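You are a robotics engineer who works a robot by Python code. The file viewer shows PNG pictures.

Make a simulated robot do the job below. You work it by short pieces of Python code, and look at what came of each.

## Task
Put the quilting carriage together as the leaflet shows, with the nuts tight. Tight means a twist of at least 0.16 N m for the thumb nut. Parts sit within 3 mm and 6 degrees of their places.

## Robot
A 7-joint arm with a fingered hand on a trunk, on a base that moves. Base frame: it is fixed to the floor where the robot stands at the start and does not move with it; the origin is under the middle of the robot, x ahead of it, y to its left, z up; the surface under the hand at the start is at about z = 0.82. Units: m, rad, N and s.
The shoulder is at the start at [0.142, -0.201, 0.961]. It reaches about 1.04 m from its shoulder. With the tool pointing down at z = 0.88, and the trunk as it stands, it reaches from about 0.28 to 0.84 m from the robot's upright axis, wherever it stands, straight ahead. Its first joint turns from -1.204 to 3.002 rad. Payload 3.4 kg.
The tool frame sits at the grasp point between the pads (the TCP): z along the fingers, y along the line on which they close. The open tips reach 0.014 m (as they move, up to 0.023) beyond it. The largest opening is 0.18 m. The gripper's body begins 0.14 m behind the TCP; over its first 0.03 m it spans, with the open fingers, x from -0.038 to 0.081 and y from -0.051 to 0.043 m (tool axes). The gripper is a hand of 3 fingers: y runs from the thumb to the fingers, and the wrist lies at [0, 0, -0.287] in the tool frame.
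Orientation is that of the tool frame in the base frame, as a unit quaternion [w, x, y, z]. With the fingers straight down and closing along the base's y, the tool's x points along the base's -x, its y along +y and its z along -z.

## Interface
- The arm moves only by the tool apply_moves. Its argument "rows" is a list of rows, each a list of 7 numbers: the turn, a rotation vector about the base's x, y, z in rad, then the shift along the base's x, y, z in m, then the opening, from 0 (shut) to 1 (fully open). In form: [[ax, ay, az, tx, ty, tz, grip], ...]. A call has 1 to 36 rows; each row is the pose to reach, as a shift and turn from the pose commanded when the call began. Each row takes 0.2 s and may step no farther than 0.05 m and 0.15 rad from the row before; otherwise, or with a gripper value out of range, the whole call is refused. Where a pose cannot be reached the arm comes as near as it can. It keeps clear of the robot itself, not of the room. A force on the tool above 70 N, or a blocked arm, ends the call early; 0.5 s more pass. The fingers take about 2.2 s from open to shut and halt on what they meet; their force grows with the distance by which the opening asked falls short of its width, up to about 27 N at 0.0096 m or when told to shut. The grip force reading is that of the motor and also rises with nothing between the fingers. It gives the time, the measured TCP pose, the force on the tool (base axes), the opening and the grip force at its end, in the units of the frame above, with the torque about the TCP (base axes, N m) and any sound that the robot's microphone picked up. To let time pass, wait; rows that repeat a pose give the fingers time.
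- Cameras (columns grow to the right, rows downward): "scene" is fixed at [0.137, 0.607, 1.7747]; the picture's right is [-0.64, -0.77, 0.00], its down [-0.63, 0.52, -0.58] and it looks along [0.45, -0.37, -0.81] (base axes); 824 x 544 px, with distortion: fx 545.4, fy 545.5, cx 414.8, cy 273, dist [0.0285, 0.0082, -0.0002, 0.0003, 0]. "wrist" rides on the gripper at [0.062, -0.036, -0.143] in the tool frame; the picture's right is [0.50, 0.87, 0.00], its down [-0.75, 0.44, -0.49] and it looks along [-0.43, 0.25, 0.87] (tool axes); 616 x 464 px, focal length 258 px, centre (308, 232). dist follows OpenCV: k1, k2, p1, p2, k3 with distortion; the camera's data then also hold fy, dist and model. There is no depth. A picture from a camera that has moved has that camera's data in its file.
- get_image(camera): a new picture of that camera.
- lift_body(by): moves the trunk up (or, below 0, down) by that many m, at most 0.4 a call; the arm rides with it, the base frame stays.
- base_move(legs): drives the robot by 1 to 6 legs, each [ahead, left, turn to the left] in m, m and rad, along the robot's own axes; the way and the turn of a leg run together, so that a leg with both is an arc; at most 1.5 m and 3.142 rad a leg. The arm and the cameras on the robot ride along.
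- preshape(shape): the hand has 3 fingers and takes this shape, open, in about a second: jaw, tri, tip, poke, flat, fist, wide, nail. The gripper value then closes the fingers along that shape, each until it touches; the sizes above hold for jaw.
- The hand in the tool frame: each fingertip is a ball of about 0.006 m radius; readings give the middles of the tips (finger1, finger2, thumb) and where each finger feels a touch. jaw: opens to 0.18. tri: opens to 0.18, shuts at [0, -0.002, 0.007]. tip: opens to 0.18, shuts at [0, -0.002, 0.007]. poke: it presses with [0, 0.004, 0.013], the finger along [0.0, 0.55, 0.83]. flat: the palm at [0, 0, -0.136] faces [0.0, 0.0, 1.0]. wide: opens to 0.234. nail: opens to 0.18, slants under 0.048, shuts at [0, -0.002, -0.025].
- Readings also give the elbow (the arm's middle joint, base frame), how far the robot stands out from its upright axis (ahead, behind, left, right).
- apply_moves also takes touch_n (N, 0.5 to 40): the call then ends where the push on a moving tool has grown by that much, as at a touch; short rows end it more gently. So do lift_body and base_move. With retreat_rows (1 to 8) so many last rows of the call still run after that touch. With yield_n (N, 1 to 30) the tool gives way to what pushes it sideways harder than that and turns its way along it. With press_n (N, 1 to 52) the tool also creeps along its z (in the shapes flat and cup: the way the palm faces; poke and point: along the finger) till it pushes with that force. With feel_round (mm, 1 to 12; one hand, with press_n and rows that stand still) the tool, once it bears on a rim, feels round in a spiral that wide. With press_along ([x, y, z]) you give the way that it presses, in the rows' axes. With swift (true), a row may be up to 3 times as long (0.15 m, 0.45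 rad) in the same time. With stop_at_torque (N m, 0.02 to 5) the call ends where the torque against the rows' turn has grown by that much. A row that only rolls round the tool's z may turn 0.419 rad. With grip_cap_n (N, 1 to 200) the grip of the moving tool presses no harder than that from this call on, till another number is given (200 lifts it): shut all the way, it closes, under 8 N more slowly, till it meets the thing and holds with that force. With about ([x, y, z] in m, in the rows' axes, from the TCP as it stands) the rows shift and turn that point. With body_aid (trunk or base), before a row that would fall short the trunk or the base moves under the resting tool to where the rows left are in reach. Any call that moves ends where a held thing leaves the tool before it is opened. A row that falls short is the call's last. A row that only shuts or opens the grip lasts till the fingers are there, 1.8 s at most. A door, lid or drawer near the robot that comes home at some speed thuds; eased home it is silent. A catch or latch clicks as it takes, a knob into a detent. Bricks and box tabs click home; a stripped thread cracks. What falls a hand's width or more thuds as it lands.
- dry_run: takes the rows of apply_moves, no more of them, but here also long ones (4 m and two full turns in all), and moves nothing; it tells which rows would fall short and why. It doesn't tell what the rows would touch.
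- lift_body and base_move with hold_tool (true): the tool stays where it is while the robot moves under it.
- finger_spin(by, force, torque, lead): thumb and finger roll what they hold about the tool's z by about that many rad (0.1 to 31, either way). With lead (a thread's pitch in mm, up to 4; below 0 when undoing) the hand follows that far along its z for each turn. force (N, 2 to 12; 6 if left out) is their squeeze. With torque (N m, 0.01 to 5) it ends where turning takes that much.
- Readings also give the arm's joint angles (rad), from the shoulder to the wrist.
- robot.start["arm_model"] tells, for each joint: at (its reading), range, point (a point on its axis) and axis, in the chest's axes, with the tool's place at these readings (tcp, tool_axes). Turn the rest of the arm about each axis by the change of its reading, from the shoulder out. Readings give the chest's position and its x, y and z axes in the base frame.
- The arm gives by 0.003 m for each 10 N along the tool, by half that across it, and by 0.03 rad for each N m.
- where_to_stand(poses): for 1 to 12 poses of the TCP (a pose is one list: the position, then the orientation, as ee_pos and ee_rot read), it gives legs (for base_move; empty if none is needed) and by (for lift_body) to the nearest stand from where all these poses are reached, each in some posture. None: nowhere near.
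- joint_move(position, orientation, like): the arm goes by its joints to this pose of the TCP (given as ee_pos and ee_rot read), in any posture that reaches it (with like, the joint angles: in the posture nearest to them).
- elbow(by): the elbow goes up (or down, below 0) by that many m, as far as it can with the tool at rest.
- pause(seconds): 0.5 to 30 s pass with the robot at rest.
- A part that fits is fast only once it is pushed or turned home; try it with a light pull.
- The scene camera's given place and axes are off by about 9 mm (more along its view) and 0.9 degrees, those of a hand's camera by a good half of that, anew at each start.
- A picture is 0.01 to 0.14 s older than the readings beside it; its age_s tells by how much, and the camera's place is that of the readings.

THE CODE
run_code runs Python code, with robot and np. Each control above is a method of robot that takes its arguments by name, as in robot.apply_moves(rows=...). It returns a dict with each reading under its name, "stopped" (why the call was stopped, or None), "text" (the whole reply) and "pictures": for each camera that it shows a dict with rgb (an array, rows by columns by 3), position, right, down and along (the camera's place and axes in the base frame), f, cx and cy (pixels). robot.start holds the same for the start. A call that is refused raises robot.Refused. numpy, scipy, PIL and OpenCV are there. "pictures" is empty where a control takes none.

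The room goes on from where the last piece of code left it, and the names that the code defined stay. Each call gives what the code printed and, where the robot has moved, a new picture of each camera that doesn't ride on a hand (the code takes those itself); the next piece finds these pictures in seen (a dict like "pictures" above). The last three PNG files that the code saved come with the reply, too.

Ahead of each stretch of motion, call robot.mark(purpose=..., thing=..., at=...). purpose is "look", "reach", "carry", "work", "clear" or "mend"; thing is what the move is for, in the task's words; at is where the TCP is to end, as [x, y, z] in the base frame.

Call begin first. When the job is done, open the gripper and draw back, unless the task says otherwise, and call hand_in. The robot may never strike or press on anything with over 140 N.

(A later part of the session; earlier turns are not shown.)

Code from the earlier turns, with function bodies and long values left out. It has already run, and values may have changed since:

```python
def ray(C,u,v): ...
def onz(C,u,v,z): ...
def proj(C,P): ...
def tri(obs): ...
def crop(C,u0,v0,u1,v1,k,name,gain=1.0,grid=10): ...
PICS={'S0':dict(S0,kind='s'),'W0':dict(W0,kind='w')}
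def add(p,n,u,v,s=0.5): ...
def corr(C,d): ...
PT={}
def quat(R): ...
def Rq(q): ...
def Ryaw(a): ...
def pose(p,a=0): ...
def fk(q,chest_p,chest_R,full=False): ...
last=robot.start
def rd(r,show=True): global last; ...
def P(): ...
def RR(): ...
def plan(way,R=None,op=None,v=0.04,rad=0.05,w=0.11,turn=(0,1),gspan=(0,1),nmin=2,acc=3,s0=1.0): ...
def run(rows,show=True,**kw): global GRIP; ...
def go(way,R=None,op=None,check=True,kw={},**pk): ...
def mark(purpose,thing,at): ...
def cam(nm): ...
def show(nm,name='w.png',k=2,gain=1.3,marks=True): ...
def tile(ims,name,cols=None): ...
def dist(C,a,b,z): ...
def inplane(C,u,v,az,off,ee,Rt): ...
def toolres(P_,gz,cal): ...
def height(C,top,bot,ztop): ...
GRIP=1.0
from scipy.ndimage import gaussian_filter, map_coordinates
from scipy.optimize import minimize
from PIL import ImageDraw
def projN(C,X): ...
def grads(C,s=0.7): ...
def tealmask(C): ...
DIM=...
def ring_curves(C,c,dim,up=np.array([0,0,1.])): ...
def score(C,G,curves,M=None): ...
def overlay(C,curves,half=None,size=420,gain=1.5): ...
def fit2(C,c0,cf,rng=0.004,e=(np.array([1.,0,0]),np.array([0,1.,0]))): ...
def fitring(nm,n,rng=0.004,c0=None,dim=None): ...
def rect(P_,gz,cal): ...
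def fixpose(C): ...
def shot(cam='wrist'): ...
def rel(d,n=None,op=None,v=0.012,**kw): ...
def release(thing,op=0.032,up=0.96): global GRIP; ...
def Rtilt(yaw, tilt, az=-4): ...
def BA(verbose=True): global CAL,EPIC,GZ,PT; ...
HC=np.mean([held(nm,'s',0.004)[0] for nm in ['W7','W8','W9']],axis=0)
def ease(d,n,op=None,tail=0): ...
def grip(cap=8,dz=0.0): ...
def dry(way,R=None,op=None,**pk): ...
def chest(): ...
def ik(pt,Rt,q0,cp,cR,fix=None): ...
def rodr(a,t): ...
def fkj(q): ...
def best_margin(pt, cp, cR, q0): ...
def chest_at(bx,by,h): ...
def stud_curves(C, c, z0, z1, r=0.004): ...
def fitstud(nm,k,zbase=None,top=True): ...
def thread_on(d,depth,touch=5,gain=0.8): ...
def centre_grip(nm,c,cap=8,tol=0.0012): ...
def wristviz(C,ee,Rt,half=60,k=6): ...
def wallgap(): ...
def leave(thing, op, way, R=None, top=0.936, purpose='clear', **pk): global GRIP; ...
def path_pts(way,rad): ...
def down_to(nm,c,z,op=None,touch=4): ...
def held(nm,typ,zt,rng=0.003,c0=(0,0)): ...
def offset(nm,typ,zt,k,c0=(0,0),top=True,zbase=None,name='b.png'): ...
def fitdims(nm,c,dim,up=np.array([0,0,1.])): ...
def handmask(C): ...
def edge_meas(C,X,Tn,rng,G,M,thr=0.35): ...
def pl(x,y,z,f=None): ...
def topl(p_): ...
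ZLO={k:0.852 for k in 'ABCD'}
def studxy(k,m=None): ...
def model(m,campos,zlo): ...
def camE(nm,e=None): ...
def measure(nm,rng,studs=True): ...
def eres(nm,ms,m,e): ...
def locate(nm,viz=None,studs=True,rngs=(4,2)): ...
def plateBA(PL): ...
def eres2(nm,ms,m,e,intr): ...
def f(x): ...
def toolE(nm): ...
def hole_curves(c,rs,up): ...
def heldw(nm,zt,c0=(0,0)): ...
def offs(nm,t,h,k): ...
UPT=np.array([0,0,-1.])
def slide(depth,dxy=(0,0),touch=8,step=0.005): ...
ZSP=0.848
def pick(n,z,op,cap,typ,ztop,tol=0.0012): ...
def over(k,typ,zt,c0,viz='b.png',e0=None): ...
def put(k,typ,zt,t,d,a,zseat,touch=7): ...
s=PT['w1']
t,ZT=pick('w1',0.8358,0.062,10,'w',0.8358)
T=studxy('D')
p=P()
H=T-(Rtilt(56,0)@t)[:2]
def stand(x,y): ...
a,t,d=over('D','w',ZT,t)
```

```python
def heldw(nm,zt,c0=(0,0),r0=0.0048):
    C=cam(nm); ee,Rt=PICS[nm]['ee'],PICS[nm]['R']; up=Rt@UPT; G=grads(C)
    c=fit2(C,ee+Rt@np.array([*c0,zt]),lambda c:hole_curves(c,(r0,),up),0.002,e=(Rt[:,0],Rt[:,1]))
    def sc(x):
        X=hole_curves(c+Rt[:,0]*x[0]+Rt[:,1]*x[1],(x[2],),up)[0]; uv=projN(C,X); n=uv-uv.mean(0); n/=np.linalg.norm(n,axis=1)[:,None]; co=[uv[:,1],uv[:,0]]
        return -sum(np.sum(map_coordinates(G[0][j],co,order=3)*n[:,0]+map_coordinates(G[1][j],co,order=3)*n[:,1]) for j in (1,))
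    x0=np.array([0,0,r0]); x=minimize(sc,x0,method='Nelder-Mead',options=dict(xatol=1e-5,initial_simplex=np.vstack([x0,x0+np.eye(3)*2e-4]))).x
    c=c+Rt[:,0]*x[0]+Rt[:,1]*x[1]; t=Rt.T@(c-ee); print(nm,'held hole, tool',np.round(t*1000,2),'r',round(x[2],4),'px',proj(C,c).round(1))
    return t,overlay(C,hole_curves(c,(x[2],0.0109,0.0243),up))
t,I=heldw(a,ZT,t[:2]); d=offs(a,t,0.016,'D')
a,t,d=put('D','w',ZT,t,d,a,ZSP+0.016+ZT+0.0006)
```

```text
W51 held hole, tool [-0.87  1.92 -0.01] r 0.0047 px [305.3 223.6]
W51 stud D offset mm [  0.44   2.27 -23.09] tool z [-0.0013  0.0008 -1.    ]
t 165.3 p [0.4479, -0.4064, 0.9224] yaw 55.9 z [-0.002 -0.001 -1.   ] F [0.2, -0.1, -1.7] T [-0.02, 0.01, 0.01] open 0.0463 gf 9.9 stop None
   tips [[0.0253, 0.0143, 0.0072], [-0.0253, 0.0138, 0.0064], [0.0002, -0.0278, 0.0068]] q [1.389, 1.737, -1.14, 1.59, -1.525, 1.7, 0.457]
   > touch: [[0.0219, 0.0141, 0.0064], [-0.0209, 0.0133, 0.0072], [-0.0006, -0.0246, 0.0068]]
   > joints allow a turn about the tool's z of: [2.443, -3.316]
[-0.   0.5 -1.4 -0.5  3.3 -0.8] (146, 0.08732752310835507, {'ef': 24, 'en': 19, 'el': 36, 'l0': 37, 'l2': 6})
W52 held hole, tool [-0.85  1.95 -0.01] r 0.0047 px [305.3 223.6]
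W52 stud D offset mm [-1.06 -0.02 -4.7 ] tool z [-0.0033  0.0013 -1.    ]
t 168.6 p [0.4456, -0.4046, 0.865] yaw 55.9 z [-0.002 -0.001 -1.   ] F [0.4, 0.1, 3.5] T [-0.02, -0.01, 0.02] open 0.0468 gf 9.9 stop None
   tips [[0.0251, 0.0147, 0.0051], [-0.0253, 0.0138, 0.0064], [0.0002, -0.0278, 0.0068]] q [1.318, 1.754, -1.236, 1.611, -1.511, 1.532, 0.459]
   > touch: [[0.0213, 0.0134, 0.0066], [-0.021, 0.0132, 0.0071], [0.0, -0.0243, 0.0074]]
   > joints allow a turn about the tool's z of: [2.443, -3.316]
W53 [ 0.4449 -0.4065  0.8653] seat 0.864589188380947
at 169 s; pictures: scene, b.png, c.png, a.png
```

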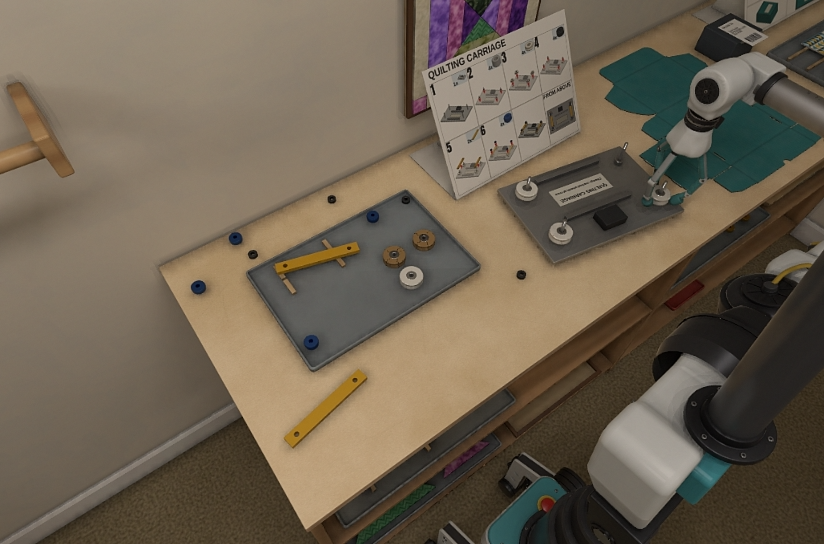

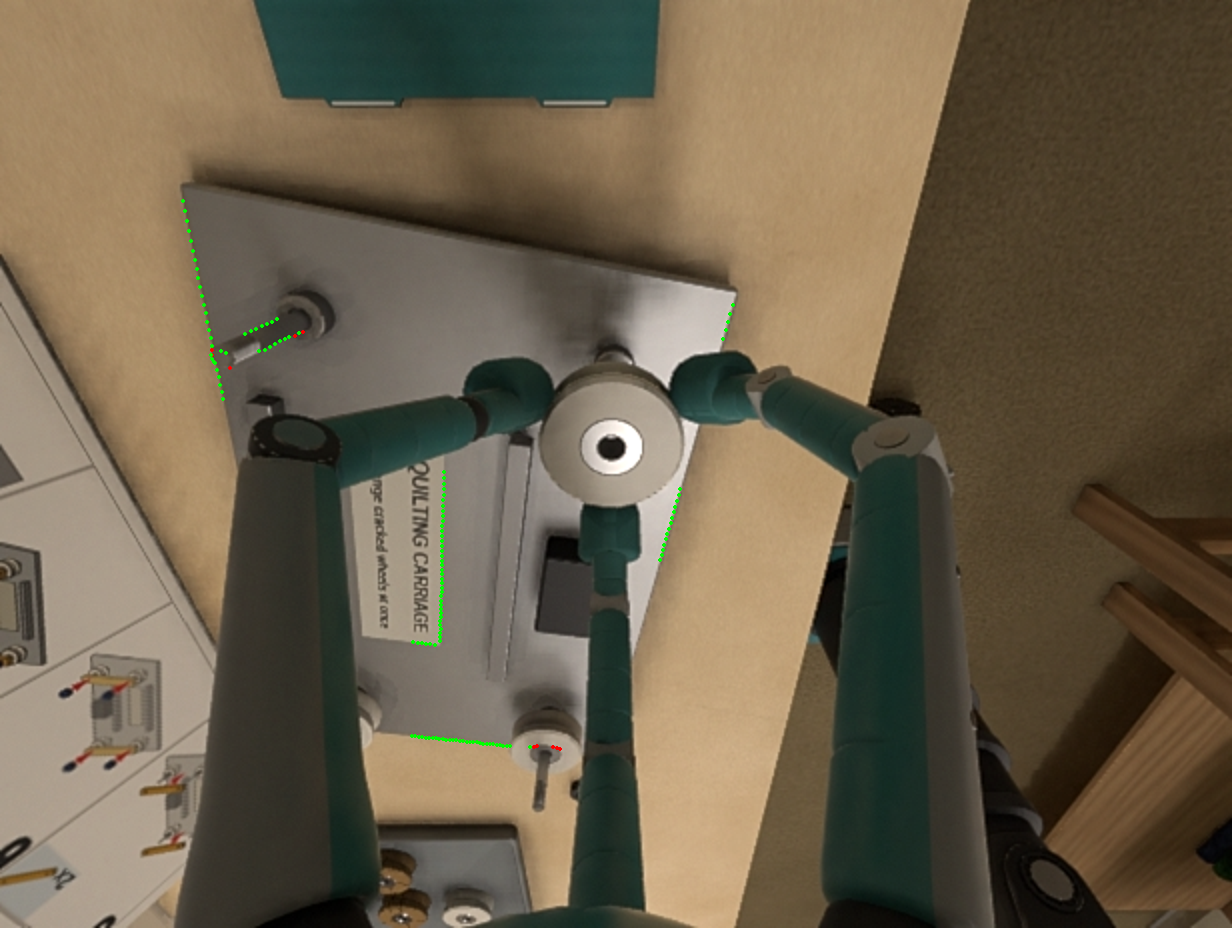

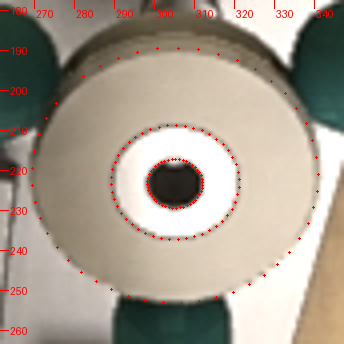

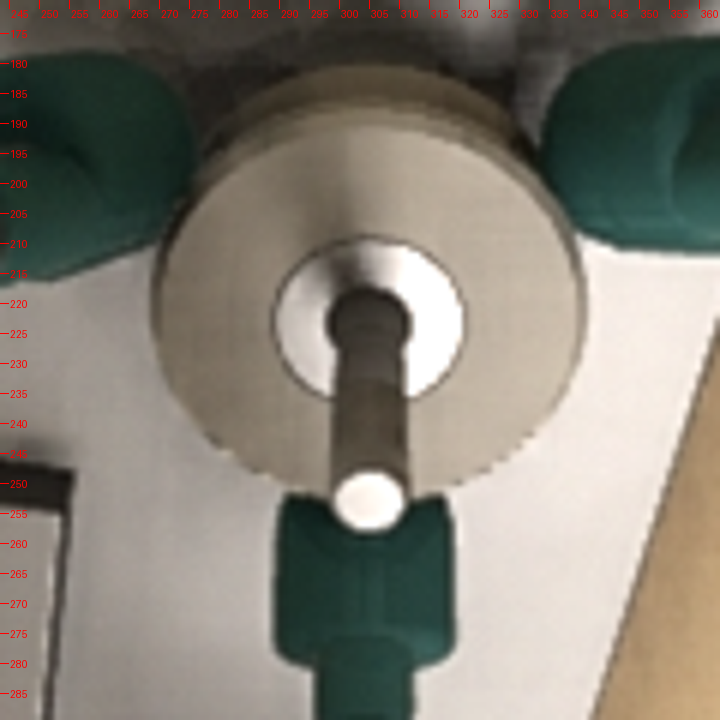

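```python
ZLO['D']=0.868
release('white wheel',op=0.062,up=0.934)
s=PT['w4']; mark('reach','white wheel',[*s[:2],0.841])
go([[0.50,-0.30,0.945],[0.60,0.02,0.945],[s[0]-0.005,s[1]-0.03,0.90],[s[0],s[1],0.88]],Rtilt(25,0),op=0.064,rad=0.08,acc=4,v=0.04)
t,ZT=pick('w4',0.841,0.062,10,'w',0.8411)
assert 0.042<last['opening']<0.051
T=studxy('C'); mark('carry','white wheel',[*T,0.864]); p=P()
H=T-(Rtilt(25,0)@t)[:2]
go([p+[0,-0.002,0.055],[0.615,-0.03,0.95],[H[0],H[1]+0.05,0.948],[H[0],H[1],0.94]],Rtilt(25,0),rad=[0.03,0.1],acc=4,v=0.04)
a,t,d=over('C','w',ZT,t)
```

```text
t 171.2 p [0.4445, -0.4063, 0.9311] yaw 55.9 z [-0.002 -0.001 -1.   ] F [0.1, -1.3, 0.8] T [0.0, 0.06, 0.02] open 0.0613 gf 0.0 stop None
   tips [[0.0319, 0.0175, 0.0085], [-0.032, 0.0186, 0.007], [0.0002, -0.037, 0.0085]] q [1.426, 1.735, -1.145, 1.592, -1.529, 1.73, 0.459]
   > joints allow a turn about the tool's z of: [2.443, -3.316]
t 176.0 p [0.6436, 0.1702, 0.8812] yaw 25.2 z [ 0.001  0.004 -1.   ] F [0.3, -0.1, -0.2] T [-0.03, 0.02, -0.04] open 0.0623 gf 0.0 stop None
   tips [[0.0331, 0.0193, 0.0082], [-0.0327, 0.0185, 0.0077], [0.0004, -0.0371, 0.0079]] q [1.588, 0.452, -1.349, 1.482, -1.684, 1.735, 2.138]
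   > joints allow a turn about the tool's z of: [0.873, -5.061]
W54 w4 [0.6422 0.1732 0.8411] d [0.6 0.8] px [307.4 199.4]
down by [-0.0024  0.0009 -0.0399]
t 178.1 p [0.6383, 0.1721, 0.8409] yaw 25.2 z [ 0.001  0.004 -1.   ] F [0.3, -0.5, 1.1] T [-0.02, -0.02, -0.02] open 0.0623 gf 0.1 stop None
   tips [[0.0331, 0.0193, 0.0082], [-0.0327, 0.0185, 0.0077], [0.0004, -0.0371, 0.0079]] q [1.553, 0.461, -1.395, 1.497, -1.709, 1.67, 2.147]
   > joints allow a turn about the tool's z of: [0.873, -5.061]
W55 w4 [0.6418 0.1731 0.8411] d [-0.4 -0.1] px [302.5 224.3]
off centre [-1.6 -0.3]
t 179.7 p [0.6421, 0.1713, 0.841] yaw 25.2 z [ 0.001  0.004 -1.   ] F [0.1, 0.1, 0.9] T [-0.03, -0.01, 0.02] open 0.0444 gf 9.5 stop None
   tips [[0.0255, 0.0154, 0.0071], [-0.0244, 0.0156, 0.0077], [0.0005, -0.0269, 0.0069]] q [1.553, 0.459, -1.395, 1.492, -1.71, 1.67, 2.143]
   > touch: [[0.0216, 0.0132, 0.0071], [-0.0217, 0.0126, 0.0086], [-0.0015, -0.0235, 0.0067]]
   > joints allow a turn about the tool's z of: [0.873, -5.061]
W56 held top centre, tool [-1.46  2.4  -0.14] px [305.5 224.6]
t 184.6 p [0.5781, -0.4418, 0.9399] yaw 25.0 z [ 0.003 -0.003 -1.   ] F [-0.2, 0.6, -0.4] T [-0.04, -0.02, -0.01] open 0.0446 gf 9.9 stop None
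   tips [[0.0251, 0.0144, 0.007], [-0.0252, 0.0149, 0.0069], [-0.0002, -0.0279, 0.0069]] q [1.693, 1.358, -1.292, 1.1, -1.709, 1.81, 0.855]
   > touch: [[0.0202, 0.013, 0.0068], [-0.0224, 0.0133, 0.0072], [-0.0016, -0.0246, 0.0073]]
   > joints allow a turn about the tool's z of: [2.094, -3.84]
[-1.2 -0.1 -0.6  0.4  9.2 -2.3] (172, 0.12576738437956897, {'ef': 23, 'en': 35, 'el': 14, 'l0': 27, 'l1': 33, 'l2': 14})
W57 held hole, tool [-2.    2.26 -0.14] r 0.0047 px [304.9 225.2]
W57 stud C offset mm [  0.92  -1.07 -20.86] tool z [-0.0048 -0.0018 -1.    ]
at 185 s; pictures: scene, a.png, b.png, c.png
```

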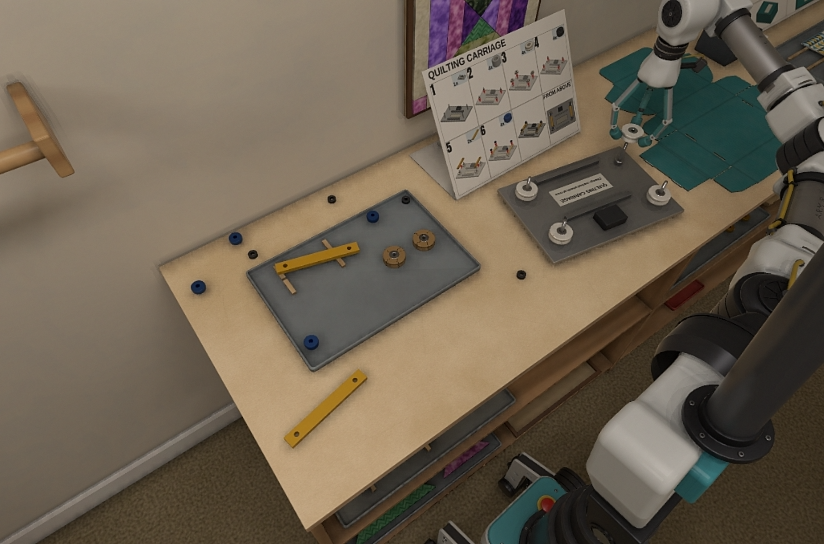

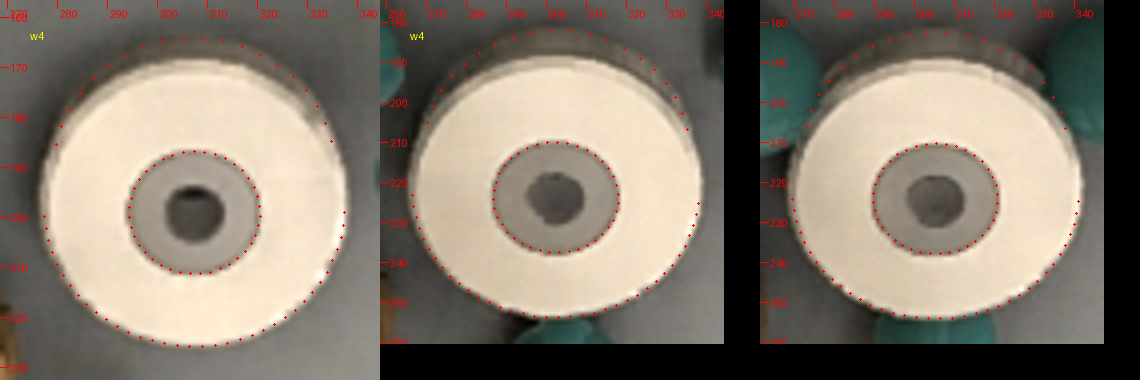

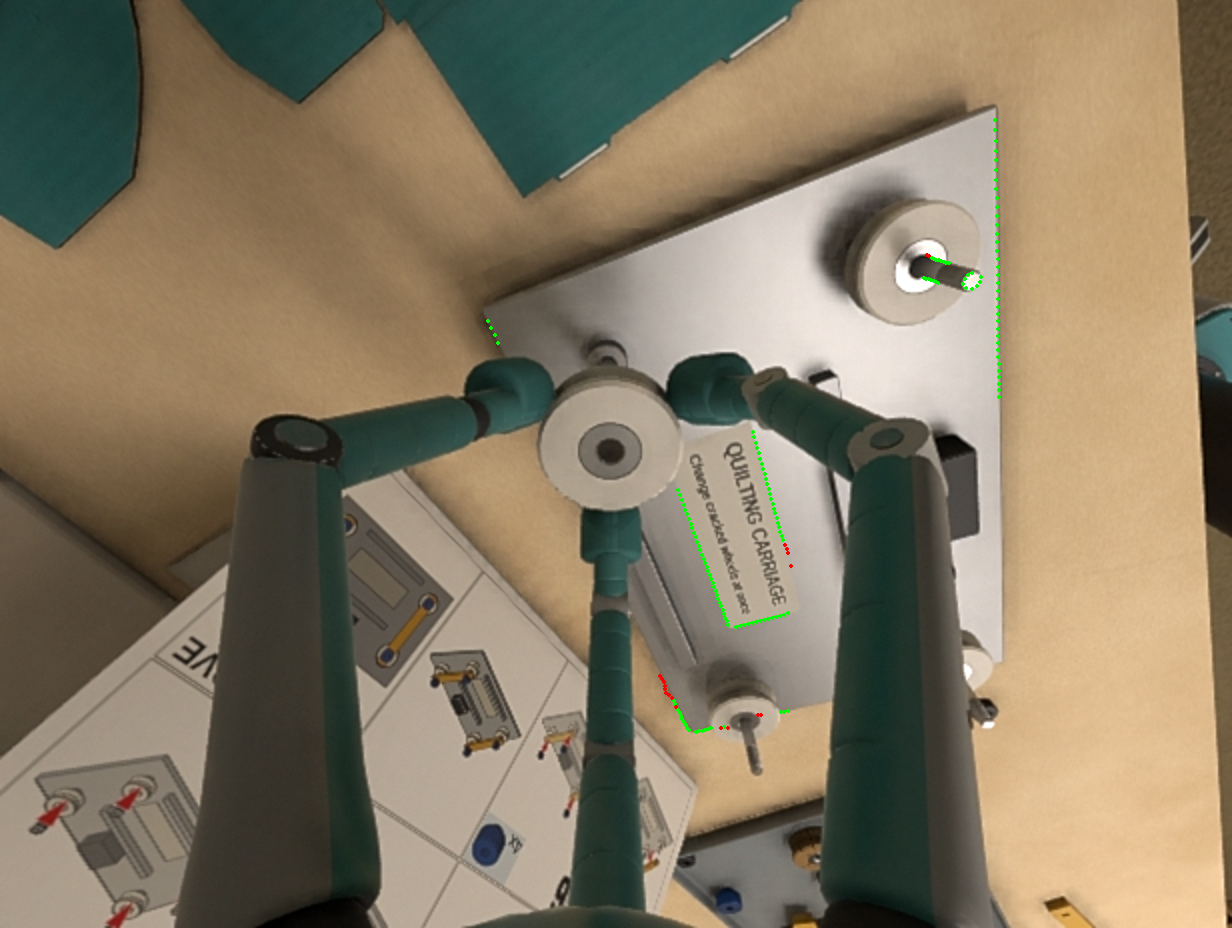

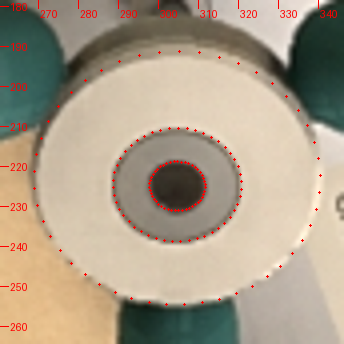

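```python
a,t,d=put('C','w',ZT,t,d,a,ZSP+0.016+ZT+0.0008)
ZLO['C']=0.868
```

```text
t 186.2 p [0.5784, -0.4426, 0.9236] yaw 24.7 z [ 0.001 -0.004 -1.   ] F [0.1, 0.5, -1.0] T [-0.05, 0.01, 0.03] open 0.045 gf 9.6 stop None
   tips [[0.0251, 0.0144, 0.007], [-0.0252, 0.0149, 0.0069], [-0.0002, -0.0279, 0.0069]] q [1.662, 1.363, -1.299, 1.105, -1.695, 1.775, 0.862]
   > touch: [[0.0212, 0.0131, 0.0066], [-0.022, 0.0122, 0.0067], [-0.0005, -0.0242, 0.007]]
   > joints allow a turn about the tool's z of: [2.094, -3.84]
[-0.2  0.4  0.7  1.4  4.7  1. ] (240, 0.11063179497751818, {'ef': 25, 'en': 90, 'el': 12, 'l0': 21, 'l1': 36, 'l2': 12, 'l3': 12})
W58 held hole, tool [-1.99  2.27 -0.14] r 0.0047 px [304.9 225.2]
W58 stud C offset mm [ 0.52 -0.84 -5.68] tool z [-0.0033 -0.0025 -1.    ]
t 188.7 p [0.5789, -0.4423, 0.9023] yaw 24.7 z [ 0.    -0.002 -1.   ] F [-1.0, 1.3, -0.2] T [0.0, 0.01, -0.02] open 0.0458 gf 9.4 stop stopped in row 10: the force on the tool changed by as much as was asked; the commanded pose now lies on the row's line, as far along as the tool got
   tips [[0.024, 0.0143, 0.007], [-0.0252, 0.0149, 0.0069], [-0.0002, -0.0279, 0.0069]] q [1.611, 1.368, -1.302, 1.108, -1.677, 1.724, 0.864]
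   > touch: [[0.0211, 0.0113, 0.0066], [-0.0221, 0.0133, 0.0071], [-0.0013, -0.024, 0.007]]
   > joints allow a turn about the tool's z of: [2.094, -3.84]
   > stopped in row 10: the force on the tool changed by as much as was asked; the commanded pose now lies on the row's line, as far along as the tool got
W59 [ 0.5805 -0.4427  0.9003] seat 0.8646567122326078
at 189 s; pictures: scene, b.png, c.png, a.png
```

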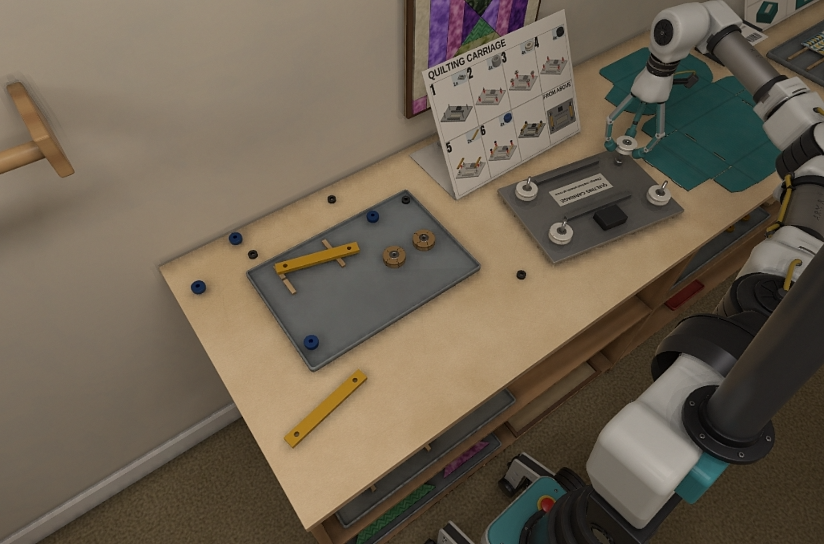

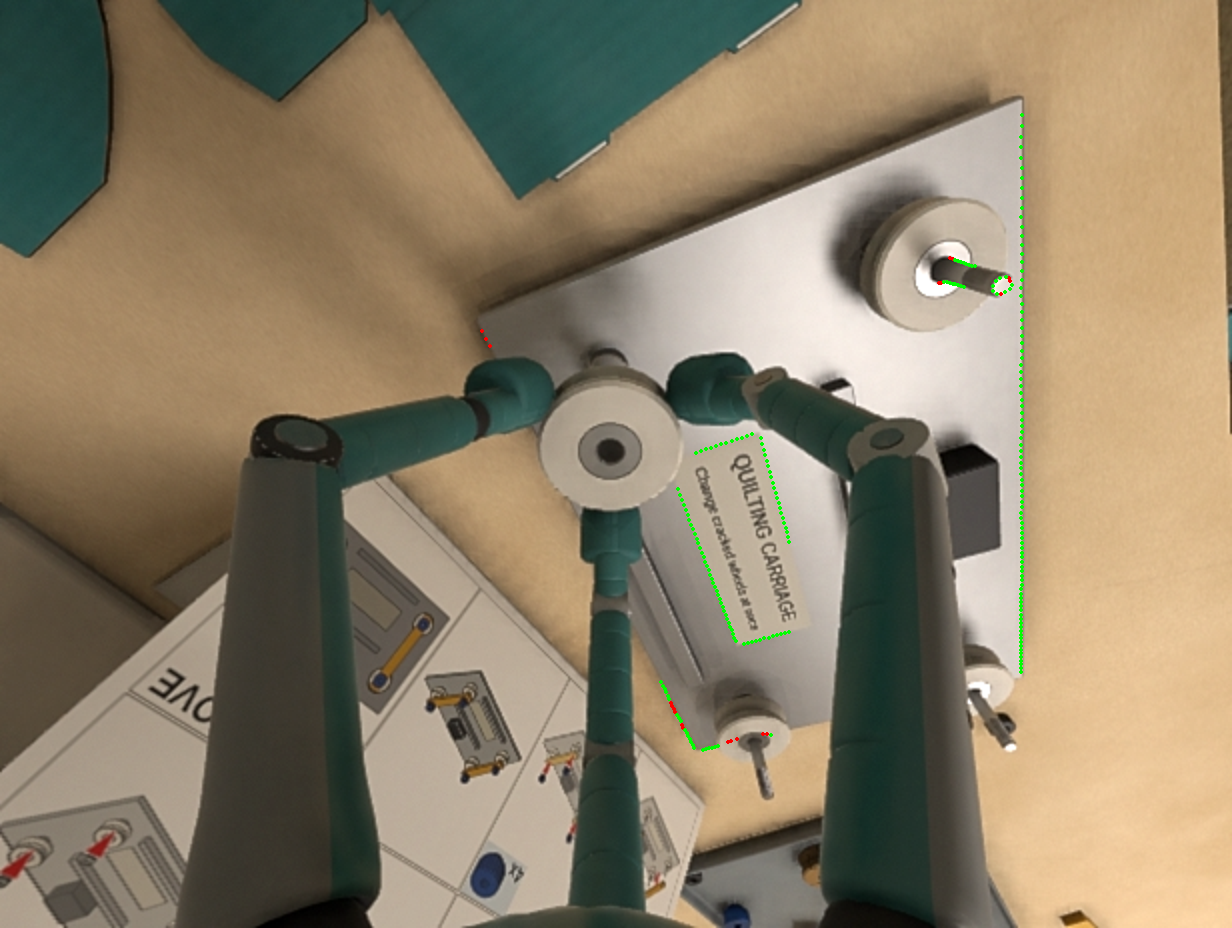

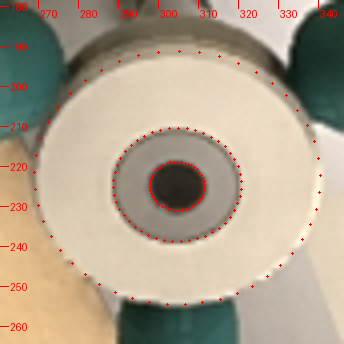

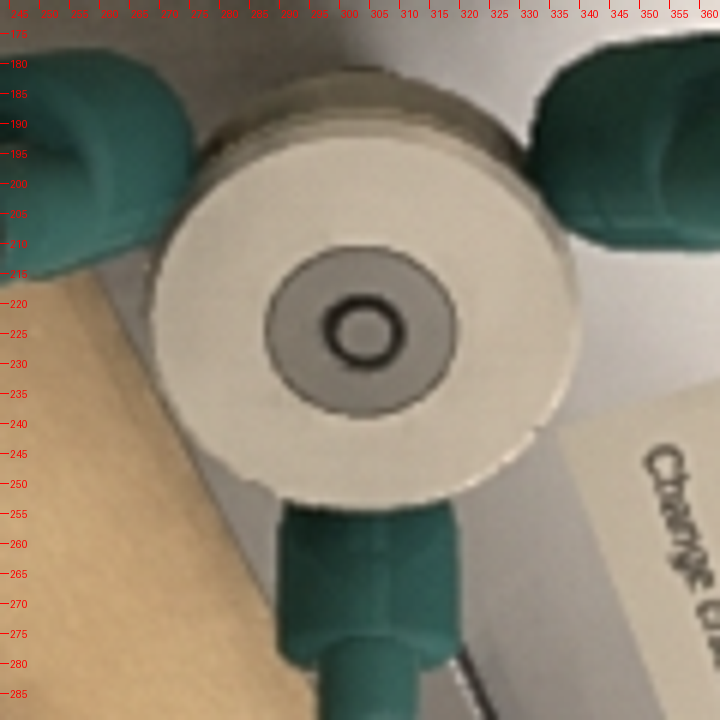

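```python
slide((P()[2]+PICS[a]['ee'][2])/2-0.8648,(0.0,0.0003))
assert last['ee_pos'][2]<0.8675
release('white wheel',op=0.062,up=0.932)
s=PT['k1']; mark('reach','black collar',[*s[:2],0.8335])
go([[0.56,-0.30,0.94],[0.51,-0.08,0.935],[s[0],s[1]-0.008,0.89],[s[0],s[1],0.868]],Rtilt(25,0),op=0.033,rad=0.04,acc=4,v=0.04)
a=shot(); c,uv,I=fitring(a,'k1'); print(fitdims(a,c,DIM['k'])); crop(PICS[a],274,170,334,230,12,'a.png',1.8,5)
```

```text
t 190.7 p [0.5788, -0.4418, 0.8649] yaw 24.7 z [ 0.    -0.002 -1.   ] F [-0.5, 0.5, -0.7] T [0.01, -0.03, 0.02] open 0.0463 gf 10.4 stop None
   tips [[0.024, 0.0143, 0.007], [-0.0251, 0.0131, 0.0071], [-0.0002, -0.0279, 0.0069]] q [1.541, 1.379, -1.319, 1.121, -1.649, 1.642, 0.873]
   > touch: [[0.0212, 0.0117, 0.0073], [-0.0221, 0.0123, 0.0066], [-0.0014, -0.0255, 0.0069]]
   > joints allow a turn about the tool's z of: [2.094, -3.84]
t 193.2 p [0.5808, -0.4417, 0.9307] yaw 24.7 z [ 0.    -0.002 -1.   ] F [0.2, 0.8, -0.6] T [-0.01, 0.0, 0.05] open 0.0614 gf 0.0 stop None
   tips [[0.0319, 0.019, 0.0065], [-0.0317, 0.0181, 0.0073], [-0.0001, -0.0368, 0.0072]] q [1.649, 1.354, -1.257, 1.096, -1.714, 1.801, 0.859]
   > joints allow a turn about the tool's z of: [2.094, -3.84]
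t 197.1 p [0.5014, -0.018, 0.8691] yaw 25.1 z [ 0.  0. -1.] F [-0.4, -0.1, -1.1] T [-0.01, -0.01, 0.0] open 0.0339 gf 0.1 stop None
   tips [[0.0196, 0.0109, 0.0067], [-0.0181, 0.0108, 0.007], [0.0004, -0.0238, 0.0069]] q [1.513, 1.072, -1.318, 2.068, -1.606, 1.698, 2.114]
   > joints allow a turn about the tool's z of: [0.873, -5.061]
W60 k1 [ 0.5029 -0.019   0.827 ] d [ 0.5 -0.4] px [301.8 198.4]
[0.0002 0.0001 0.0096 0.0048 0.009 ]
at 197 s; pictures: scene, a.png
```

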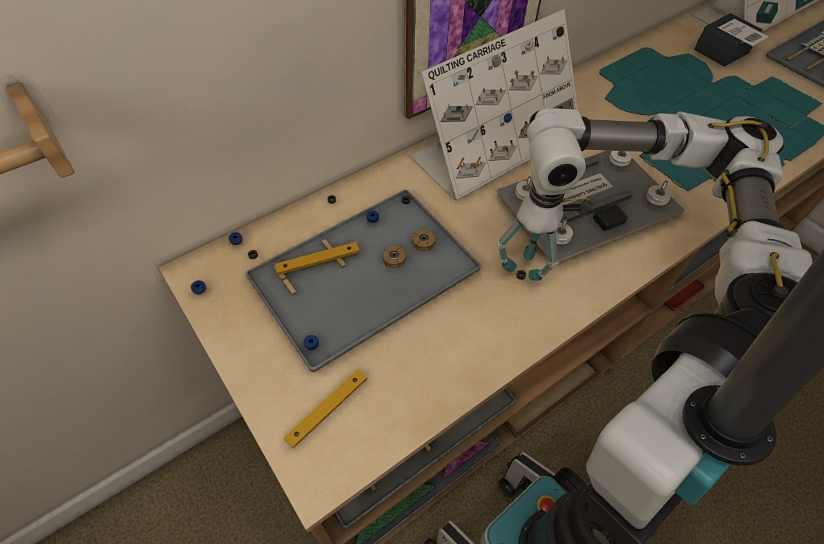

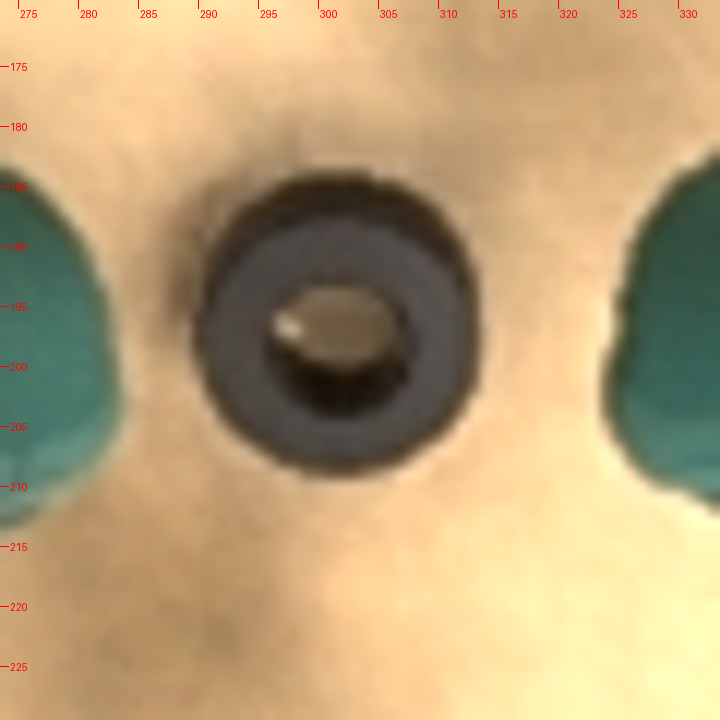

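```python
DIM['k']=(0.0097,0.0048,0.008)
for k in ['k1','k3','k4']: PT[k][2]=0.8278
PT['k2'][2]=0.8328
c,uv,I=fitring(a,'k1')
down_to(a,c,0.8338,op=0.031,touch=3)
b=shot(); c2,uv,I2=fitring(b,'k1',c0=c); tt=PICS[b]['R'].T@(c2-PICS[b]['ee']); print('off centre',np.round((tt-HC)[:2]*1000,1),PICS[b]['ee'])
def press_grip(nm,c,cap=6,press=3,tol=0.0012):
    C=PICS[nm]; d=(np.array(c)-(C['ee']+C['R']@HC))[:2]
    if np.linalg.norm(d)<tol: d=d*0
    r=[0,0,0,float(d[0]),float(d[1]),0]
    return run([r+[GRIP],r+[0.0]],grip_cap_n=cap,press_n=press)
press_grip(b,c2)
b=shot(); ZT=float((PICS[b]['ee'][2]+PICS[b]['ee_read'][2])/2-0.8278); t,I3=held(b,'k',ZT); tile([I,I2,I3],'a.png')
```

```text
W60 k1 [ 0.5028 -0.0192  0.8278] d [ 0.5 -0.5] px [301.8 198.6]
down by [ 0.0015 -0.0017 -0.0357]
t 199.4 p [0.5019, -0.0214, 0.8343] yaw 25.1 z [ 0.  0. -1.] F [-0.6, 0.3, 1.7] T [0.01, 0.04, -0.01] open 0.0319 gf 0.1 stop stopped in row 4: the force on the tool changed by as much as was asked; the commanded pose now lies on the row's line, as far along as the tool got
   tips [[0.0192, 0.0115, 0.0072], [-0.0181, 0.0108, 0.007], [-0.0006, -0.0216, 0.0077]] q [1.452, 1.08, -1.342, 2.061, -1.665, 1.642, 2.094]
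   > touch: [[0.0186, 0.0113, 0.0152], -, -]
   > joints allow a turn about the tool's z of: [0.873, -5.061]
   > stopped in row 4: the force on the tool changed by as much as was asked; the commanded pose now lies on the row's line, as far along as the tool got
W61 k1 [ 0.5026 -0.0193  0.8278] d [-0.2 -0.1] px [305.5 219.6]
off centre [-0.5  1.4] [ 0.5025 -0.0218  0.8347]
t 200.8 p [0.5006, -0.019, 0.8333] yaw 25.1 z [ 0.  0. -1.] F [-0.8, -0.4, 2.6] T [-0.01, 0.03, 0.0] open 0.0166 gf 5.5 stop None
   tips [[0.0127, 0.0069, 0.0071], [-0.0129, 0.008, 0.0075], [0.0004, -0.0119, 0.0072]] q [1.452, 1.075, -1.342, 2.061, -1.667, 1.642, 2.098]
   > touch: [[0.0107, 0.0053, 0.0088], [-0.0089, 0.007, 0.0082], [-0.0015, -0.0079, 0.007]]
   > joints allow a turn about the tool's z of: [0.873, -5.061]
W62 held top centre, tool [-0.51  2.53  6.61] px [306.3 219.2]
at 201 s; pictures: scene, a.png
```

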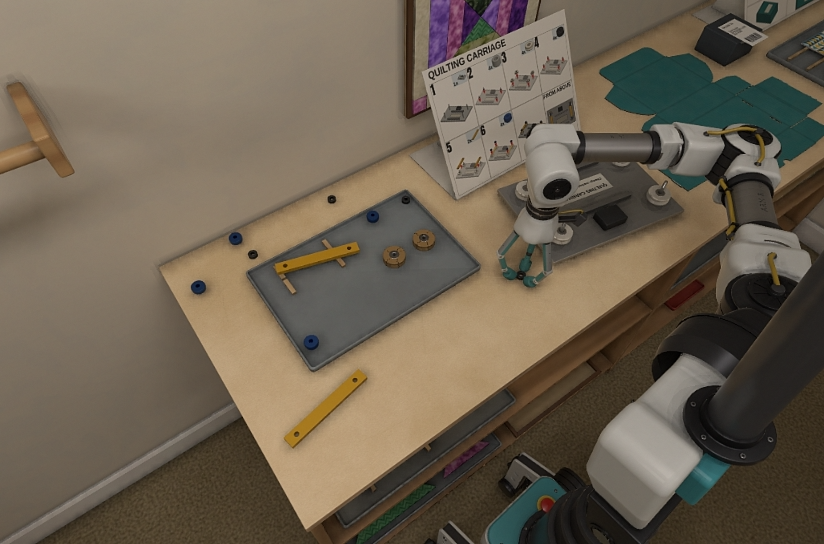

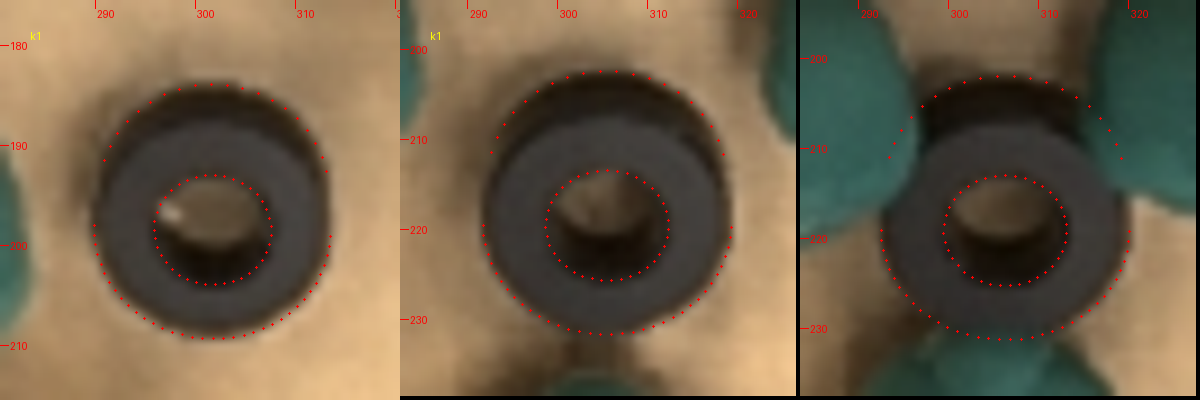

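```python
T=studxy('D'); mark('carry','black collar',[*T,0.879]); p=P()
H=T-(Rtilt(25,0)@t)[:2]
go([p+[0,0,0.03],[0.485,-0.05,0.93],[0.46,-0.2,0.948],[H[0],H[1]+0.04,0.945],[H[0],H[1],0.94]],Rtilt(25,0),rad=[0.015,0.05],acc=5,v=0.036)
a,t,d=over('D','k',ZT,t)
```

```text
t 204.8 p [0.4467, -0.4072, 0.9405] yaw 25.1 z [ 0.  0. -1.] F [0.6, 0.4, -0.7] T [-0.01, -0.02, -0.01] open 0.0167 gf 5.9 stop None
   tips [[0.0127, 0.009, 0.0074], [-0.0129, 0.008, 0.0075], [0.0004, -0.0119, 0.0072]] q [1.449, 1.724, -1.131, 1.578, -1.538, 1.765, 0.993]
   > touch: [[0.0087, 0.0057, 0.0073], [-0.0091, 0.0067, 0.0074], [0.0006, -0.0081, 0.0069]]
   > joints allow a turn about the tool's z of: [1.92, -3.84]
[ 0.6  0.2  0.1 -3.6  0.7  1. ] (208, 0.0758707511616715, {'ef': 52, 'en': 45, 'el': 26, 'l0': 13, 'l1': 40, 'l3': 16})
W63 held top centre, tool [-0.87  3.    6.61] px [306.6 219.9]
W63 stud D offset mm [ -1.52  -0.86 -22.73] tool z [ 0.0012  0.0024 -1.    ]
at 205 s; pictures: scene, b.png, c.png
```

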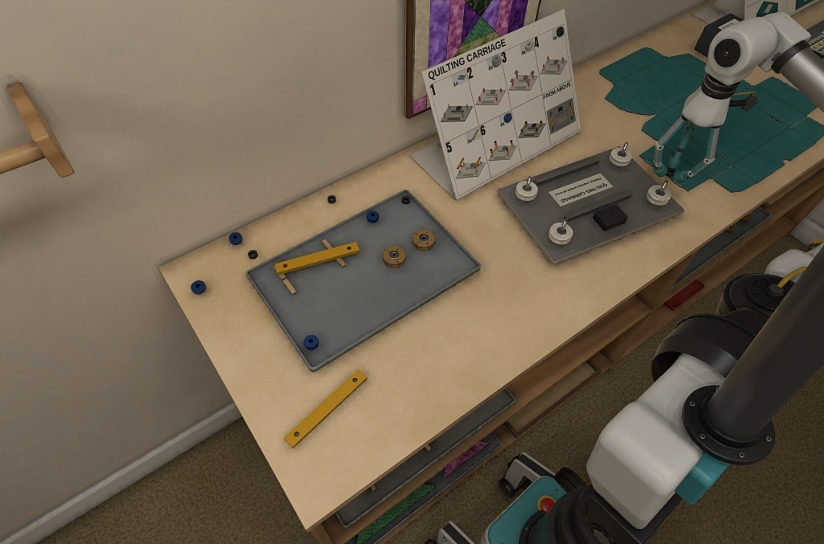

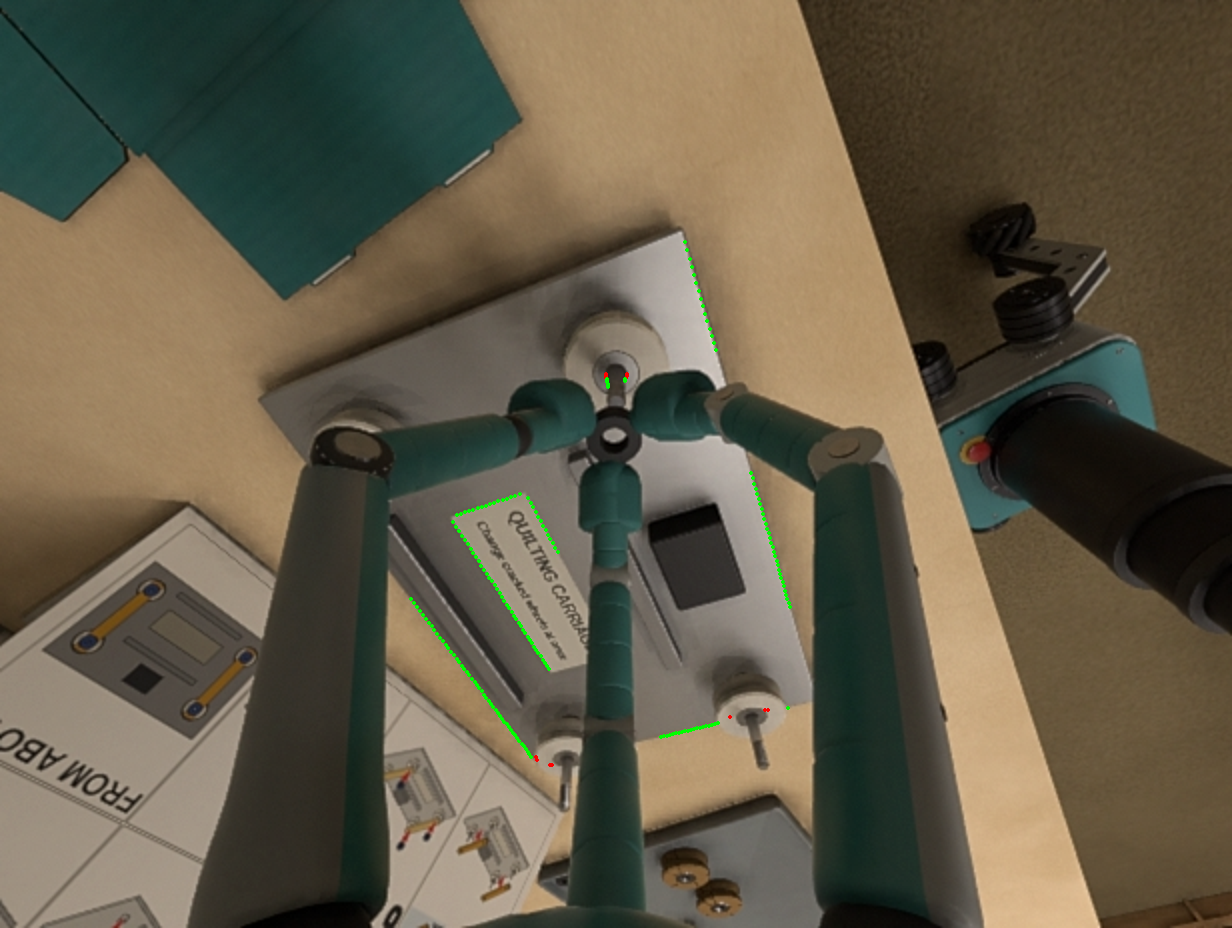

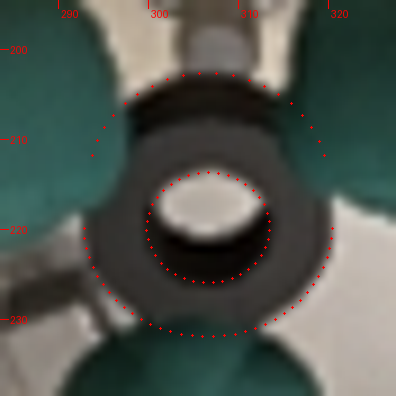

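```python
ZWH=0.8645
a,t,d=put('D','k',ZT,t,d,a,ZWH+0.008+ZT+0.0005)
```

```text
t 205.9 p [0.4454, -0.409, 0.9223] yaw 25.1 z [ 0.  0. -1.] F [-1.0, 0.0, 0.5] T [-0.01, 0.01, 0.01] open 0.0167 gf 5.9 stop None
   tips [[0.0127, 0.009, 0.0074], [-0.0129, 0.008, 0.0075], [0.0004, -0.0119, 0.0072]] q [1.426, 1.737, -1.161, 1.59, -1.531, 1.71, 0.993]
   > touch: [[0.0092, 0.0064, 0.0067], [-0.0095, 0.0063, 0.0069], [0.0002, -0.0074, 0.0067]]
   > joints allow a turn about the tool's z of: [1.92, -3.84]
[ 0.5 -0.8 -0.5 -4.5 -0.7 -1.3] (188, 0.11673071802656258, {'ef': 49, 'en': 40, 'el': 28, 'l0': 15, 'l1': 40, 'l3': 16})
W64 held top centre, tool [-0.89  2.98  6.61] px [306.6 219.9]
W64 stud D offset mm [-0.74 -0.43 -4.74] tool z [ 0.0026  0.0015 -1.    ]
t 208.5 p [0.4447, -0.4081, 0.8816] yaw 25.1 z [ 0.002 -0.002 -1.   ] F [0.3, 0.2, 3.0] T [0.04, 0.01, 0.03] open 0.0173 gf 5.6 stop None
   tips [[0.0117, 0.0087, 0.0069], [-0.0129, 0.0071, 0.0066], [0.0004, -0.0119, 0.0072]] q [1.374, 1.756, -1.229, 1.606, -1.518, 1.59, 0.991]
   > touch: [[0.0092, 0.0064, 0.008], [-0.0102, 0.0066, 0.0088], [0.0001, -0.008, 0.0073]]
   > joints allow a turn about the tool's z of: [1.92, -3.84]
W65 [ 0.4436 -0.4087  0.8826] seat 0.8796126149298166
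at 209 s; pictures: scene, b.png, c.png, a.png
```

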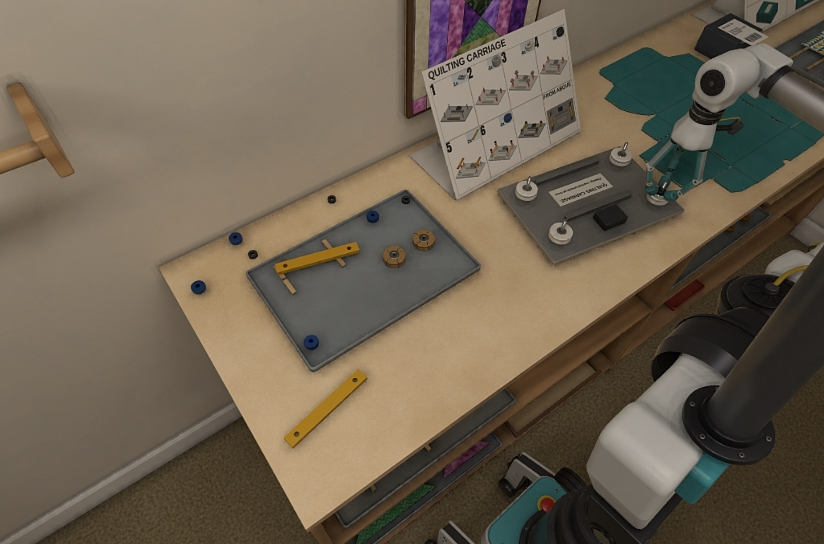

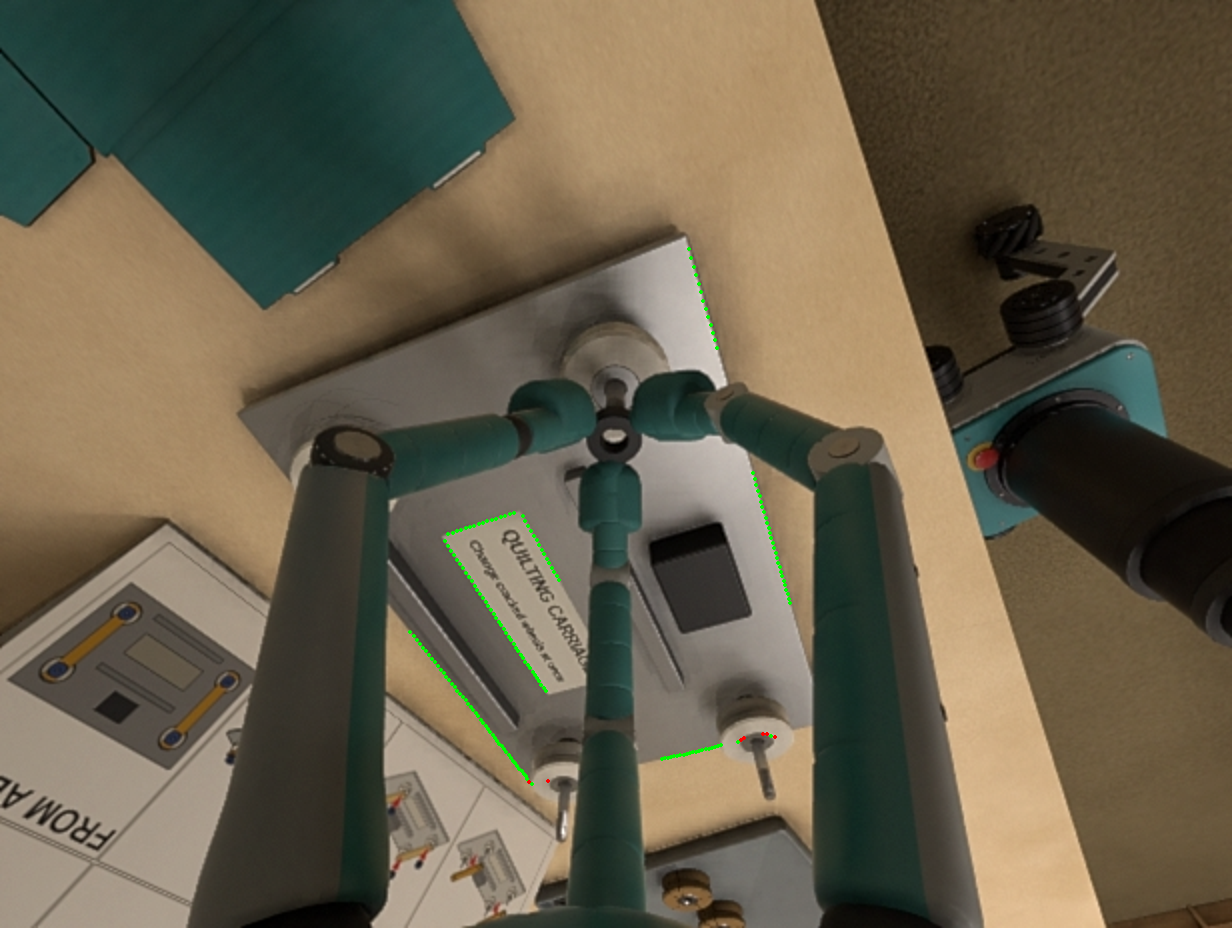

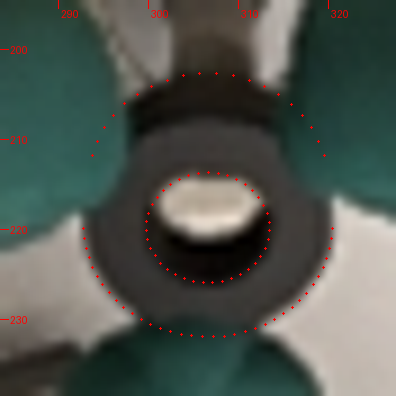

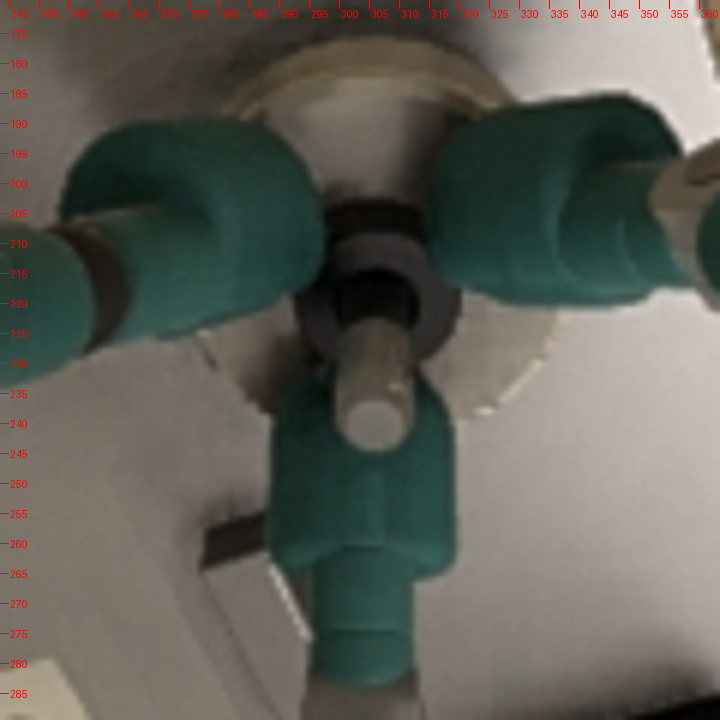

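```python
ZLO['D']=0.876
C=cam('W14'); I=crop(C,310,35,410,125,10,None,1.8,5); d_=ImageDraw.Draw(I)
c=fitring('W14','k2')[0]
tt=np.linspace(0,2*np.pi,90)
for r,col,z in [(0.015,(255,0,0),0.831),(0.020,(0,255,0),0.831),(0.025,(0,0,255),0.831)]:
    for uv in projN(C,np.c_[c[0]+r*np.cos(tt),c[1]+r*np.sin(tt),np.full(90,z)]):
        x,y=(uv-[310,35]+0.5)*10; d_.ellipse([x-2,y-2,x+2,y+2],fill=col)
I.save('a.png')
crop(PICS['W22'],290,60,380,125,12,'b.png',1.8,5)
```

```text
W14 k2 [0.822  0.0385 0.8328] d [1.  0.9] px [369.6  82.9]
at 209 s; pictures: a.png, b.png
```

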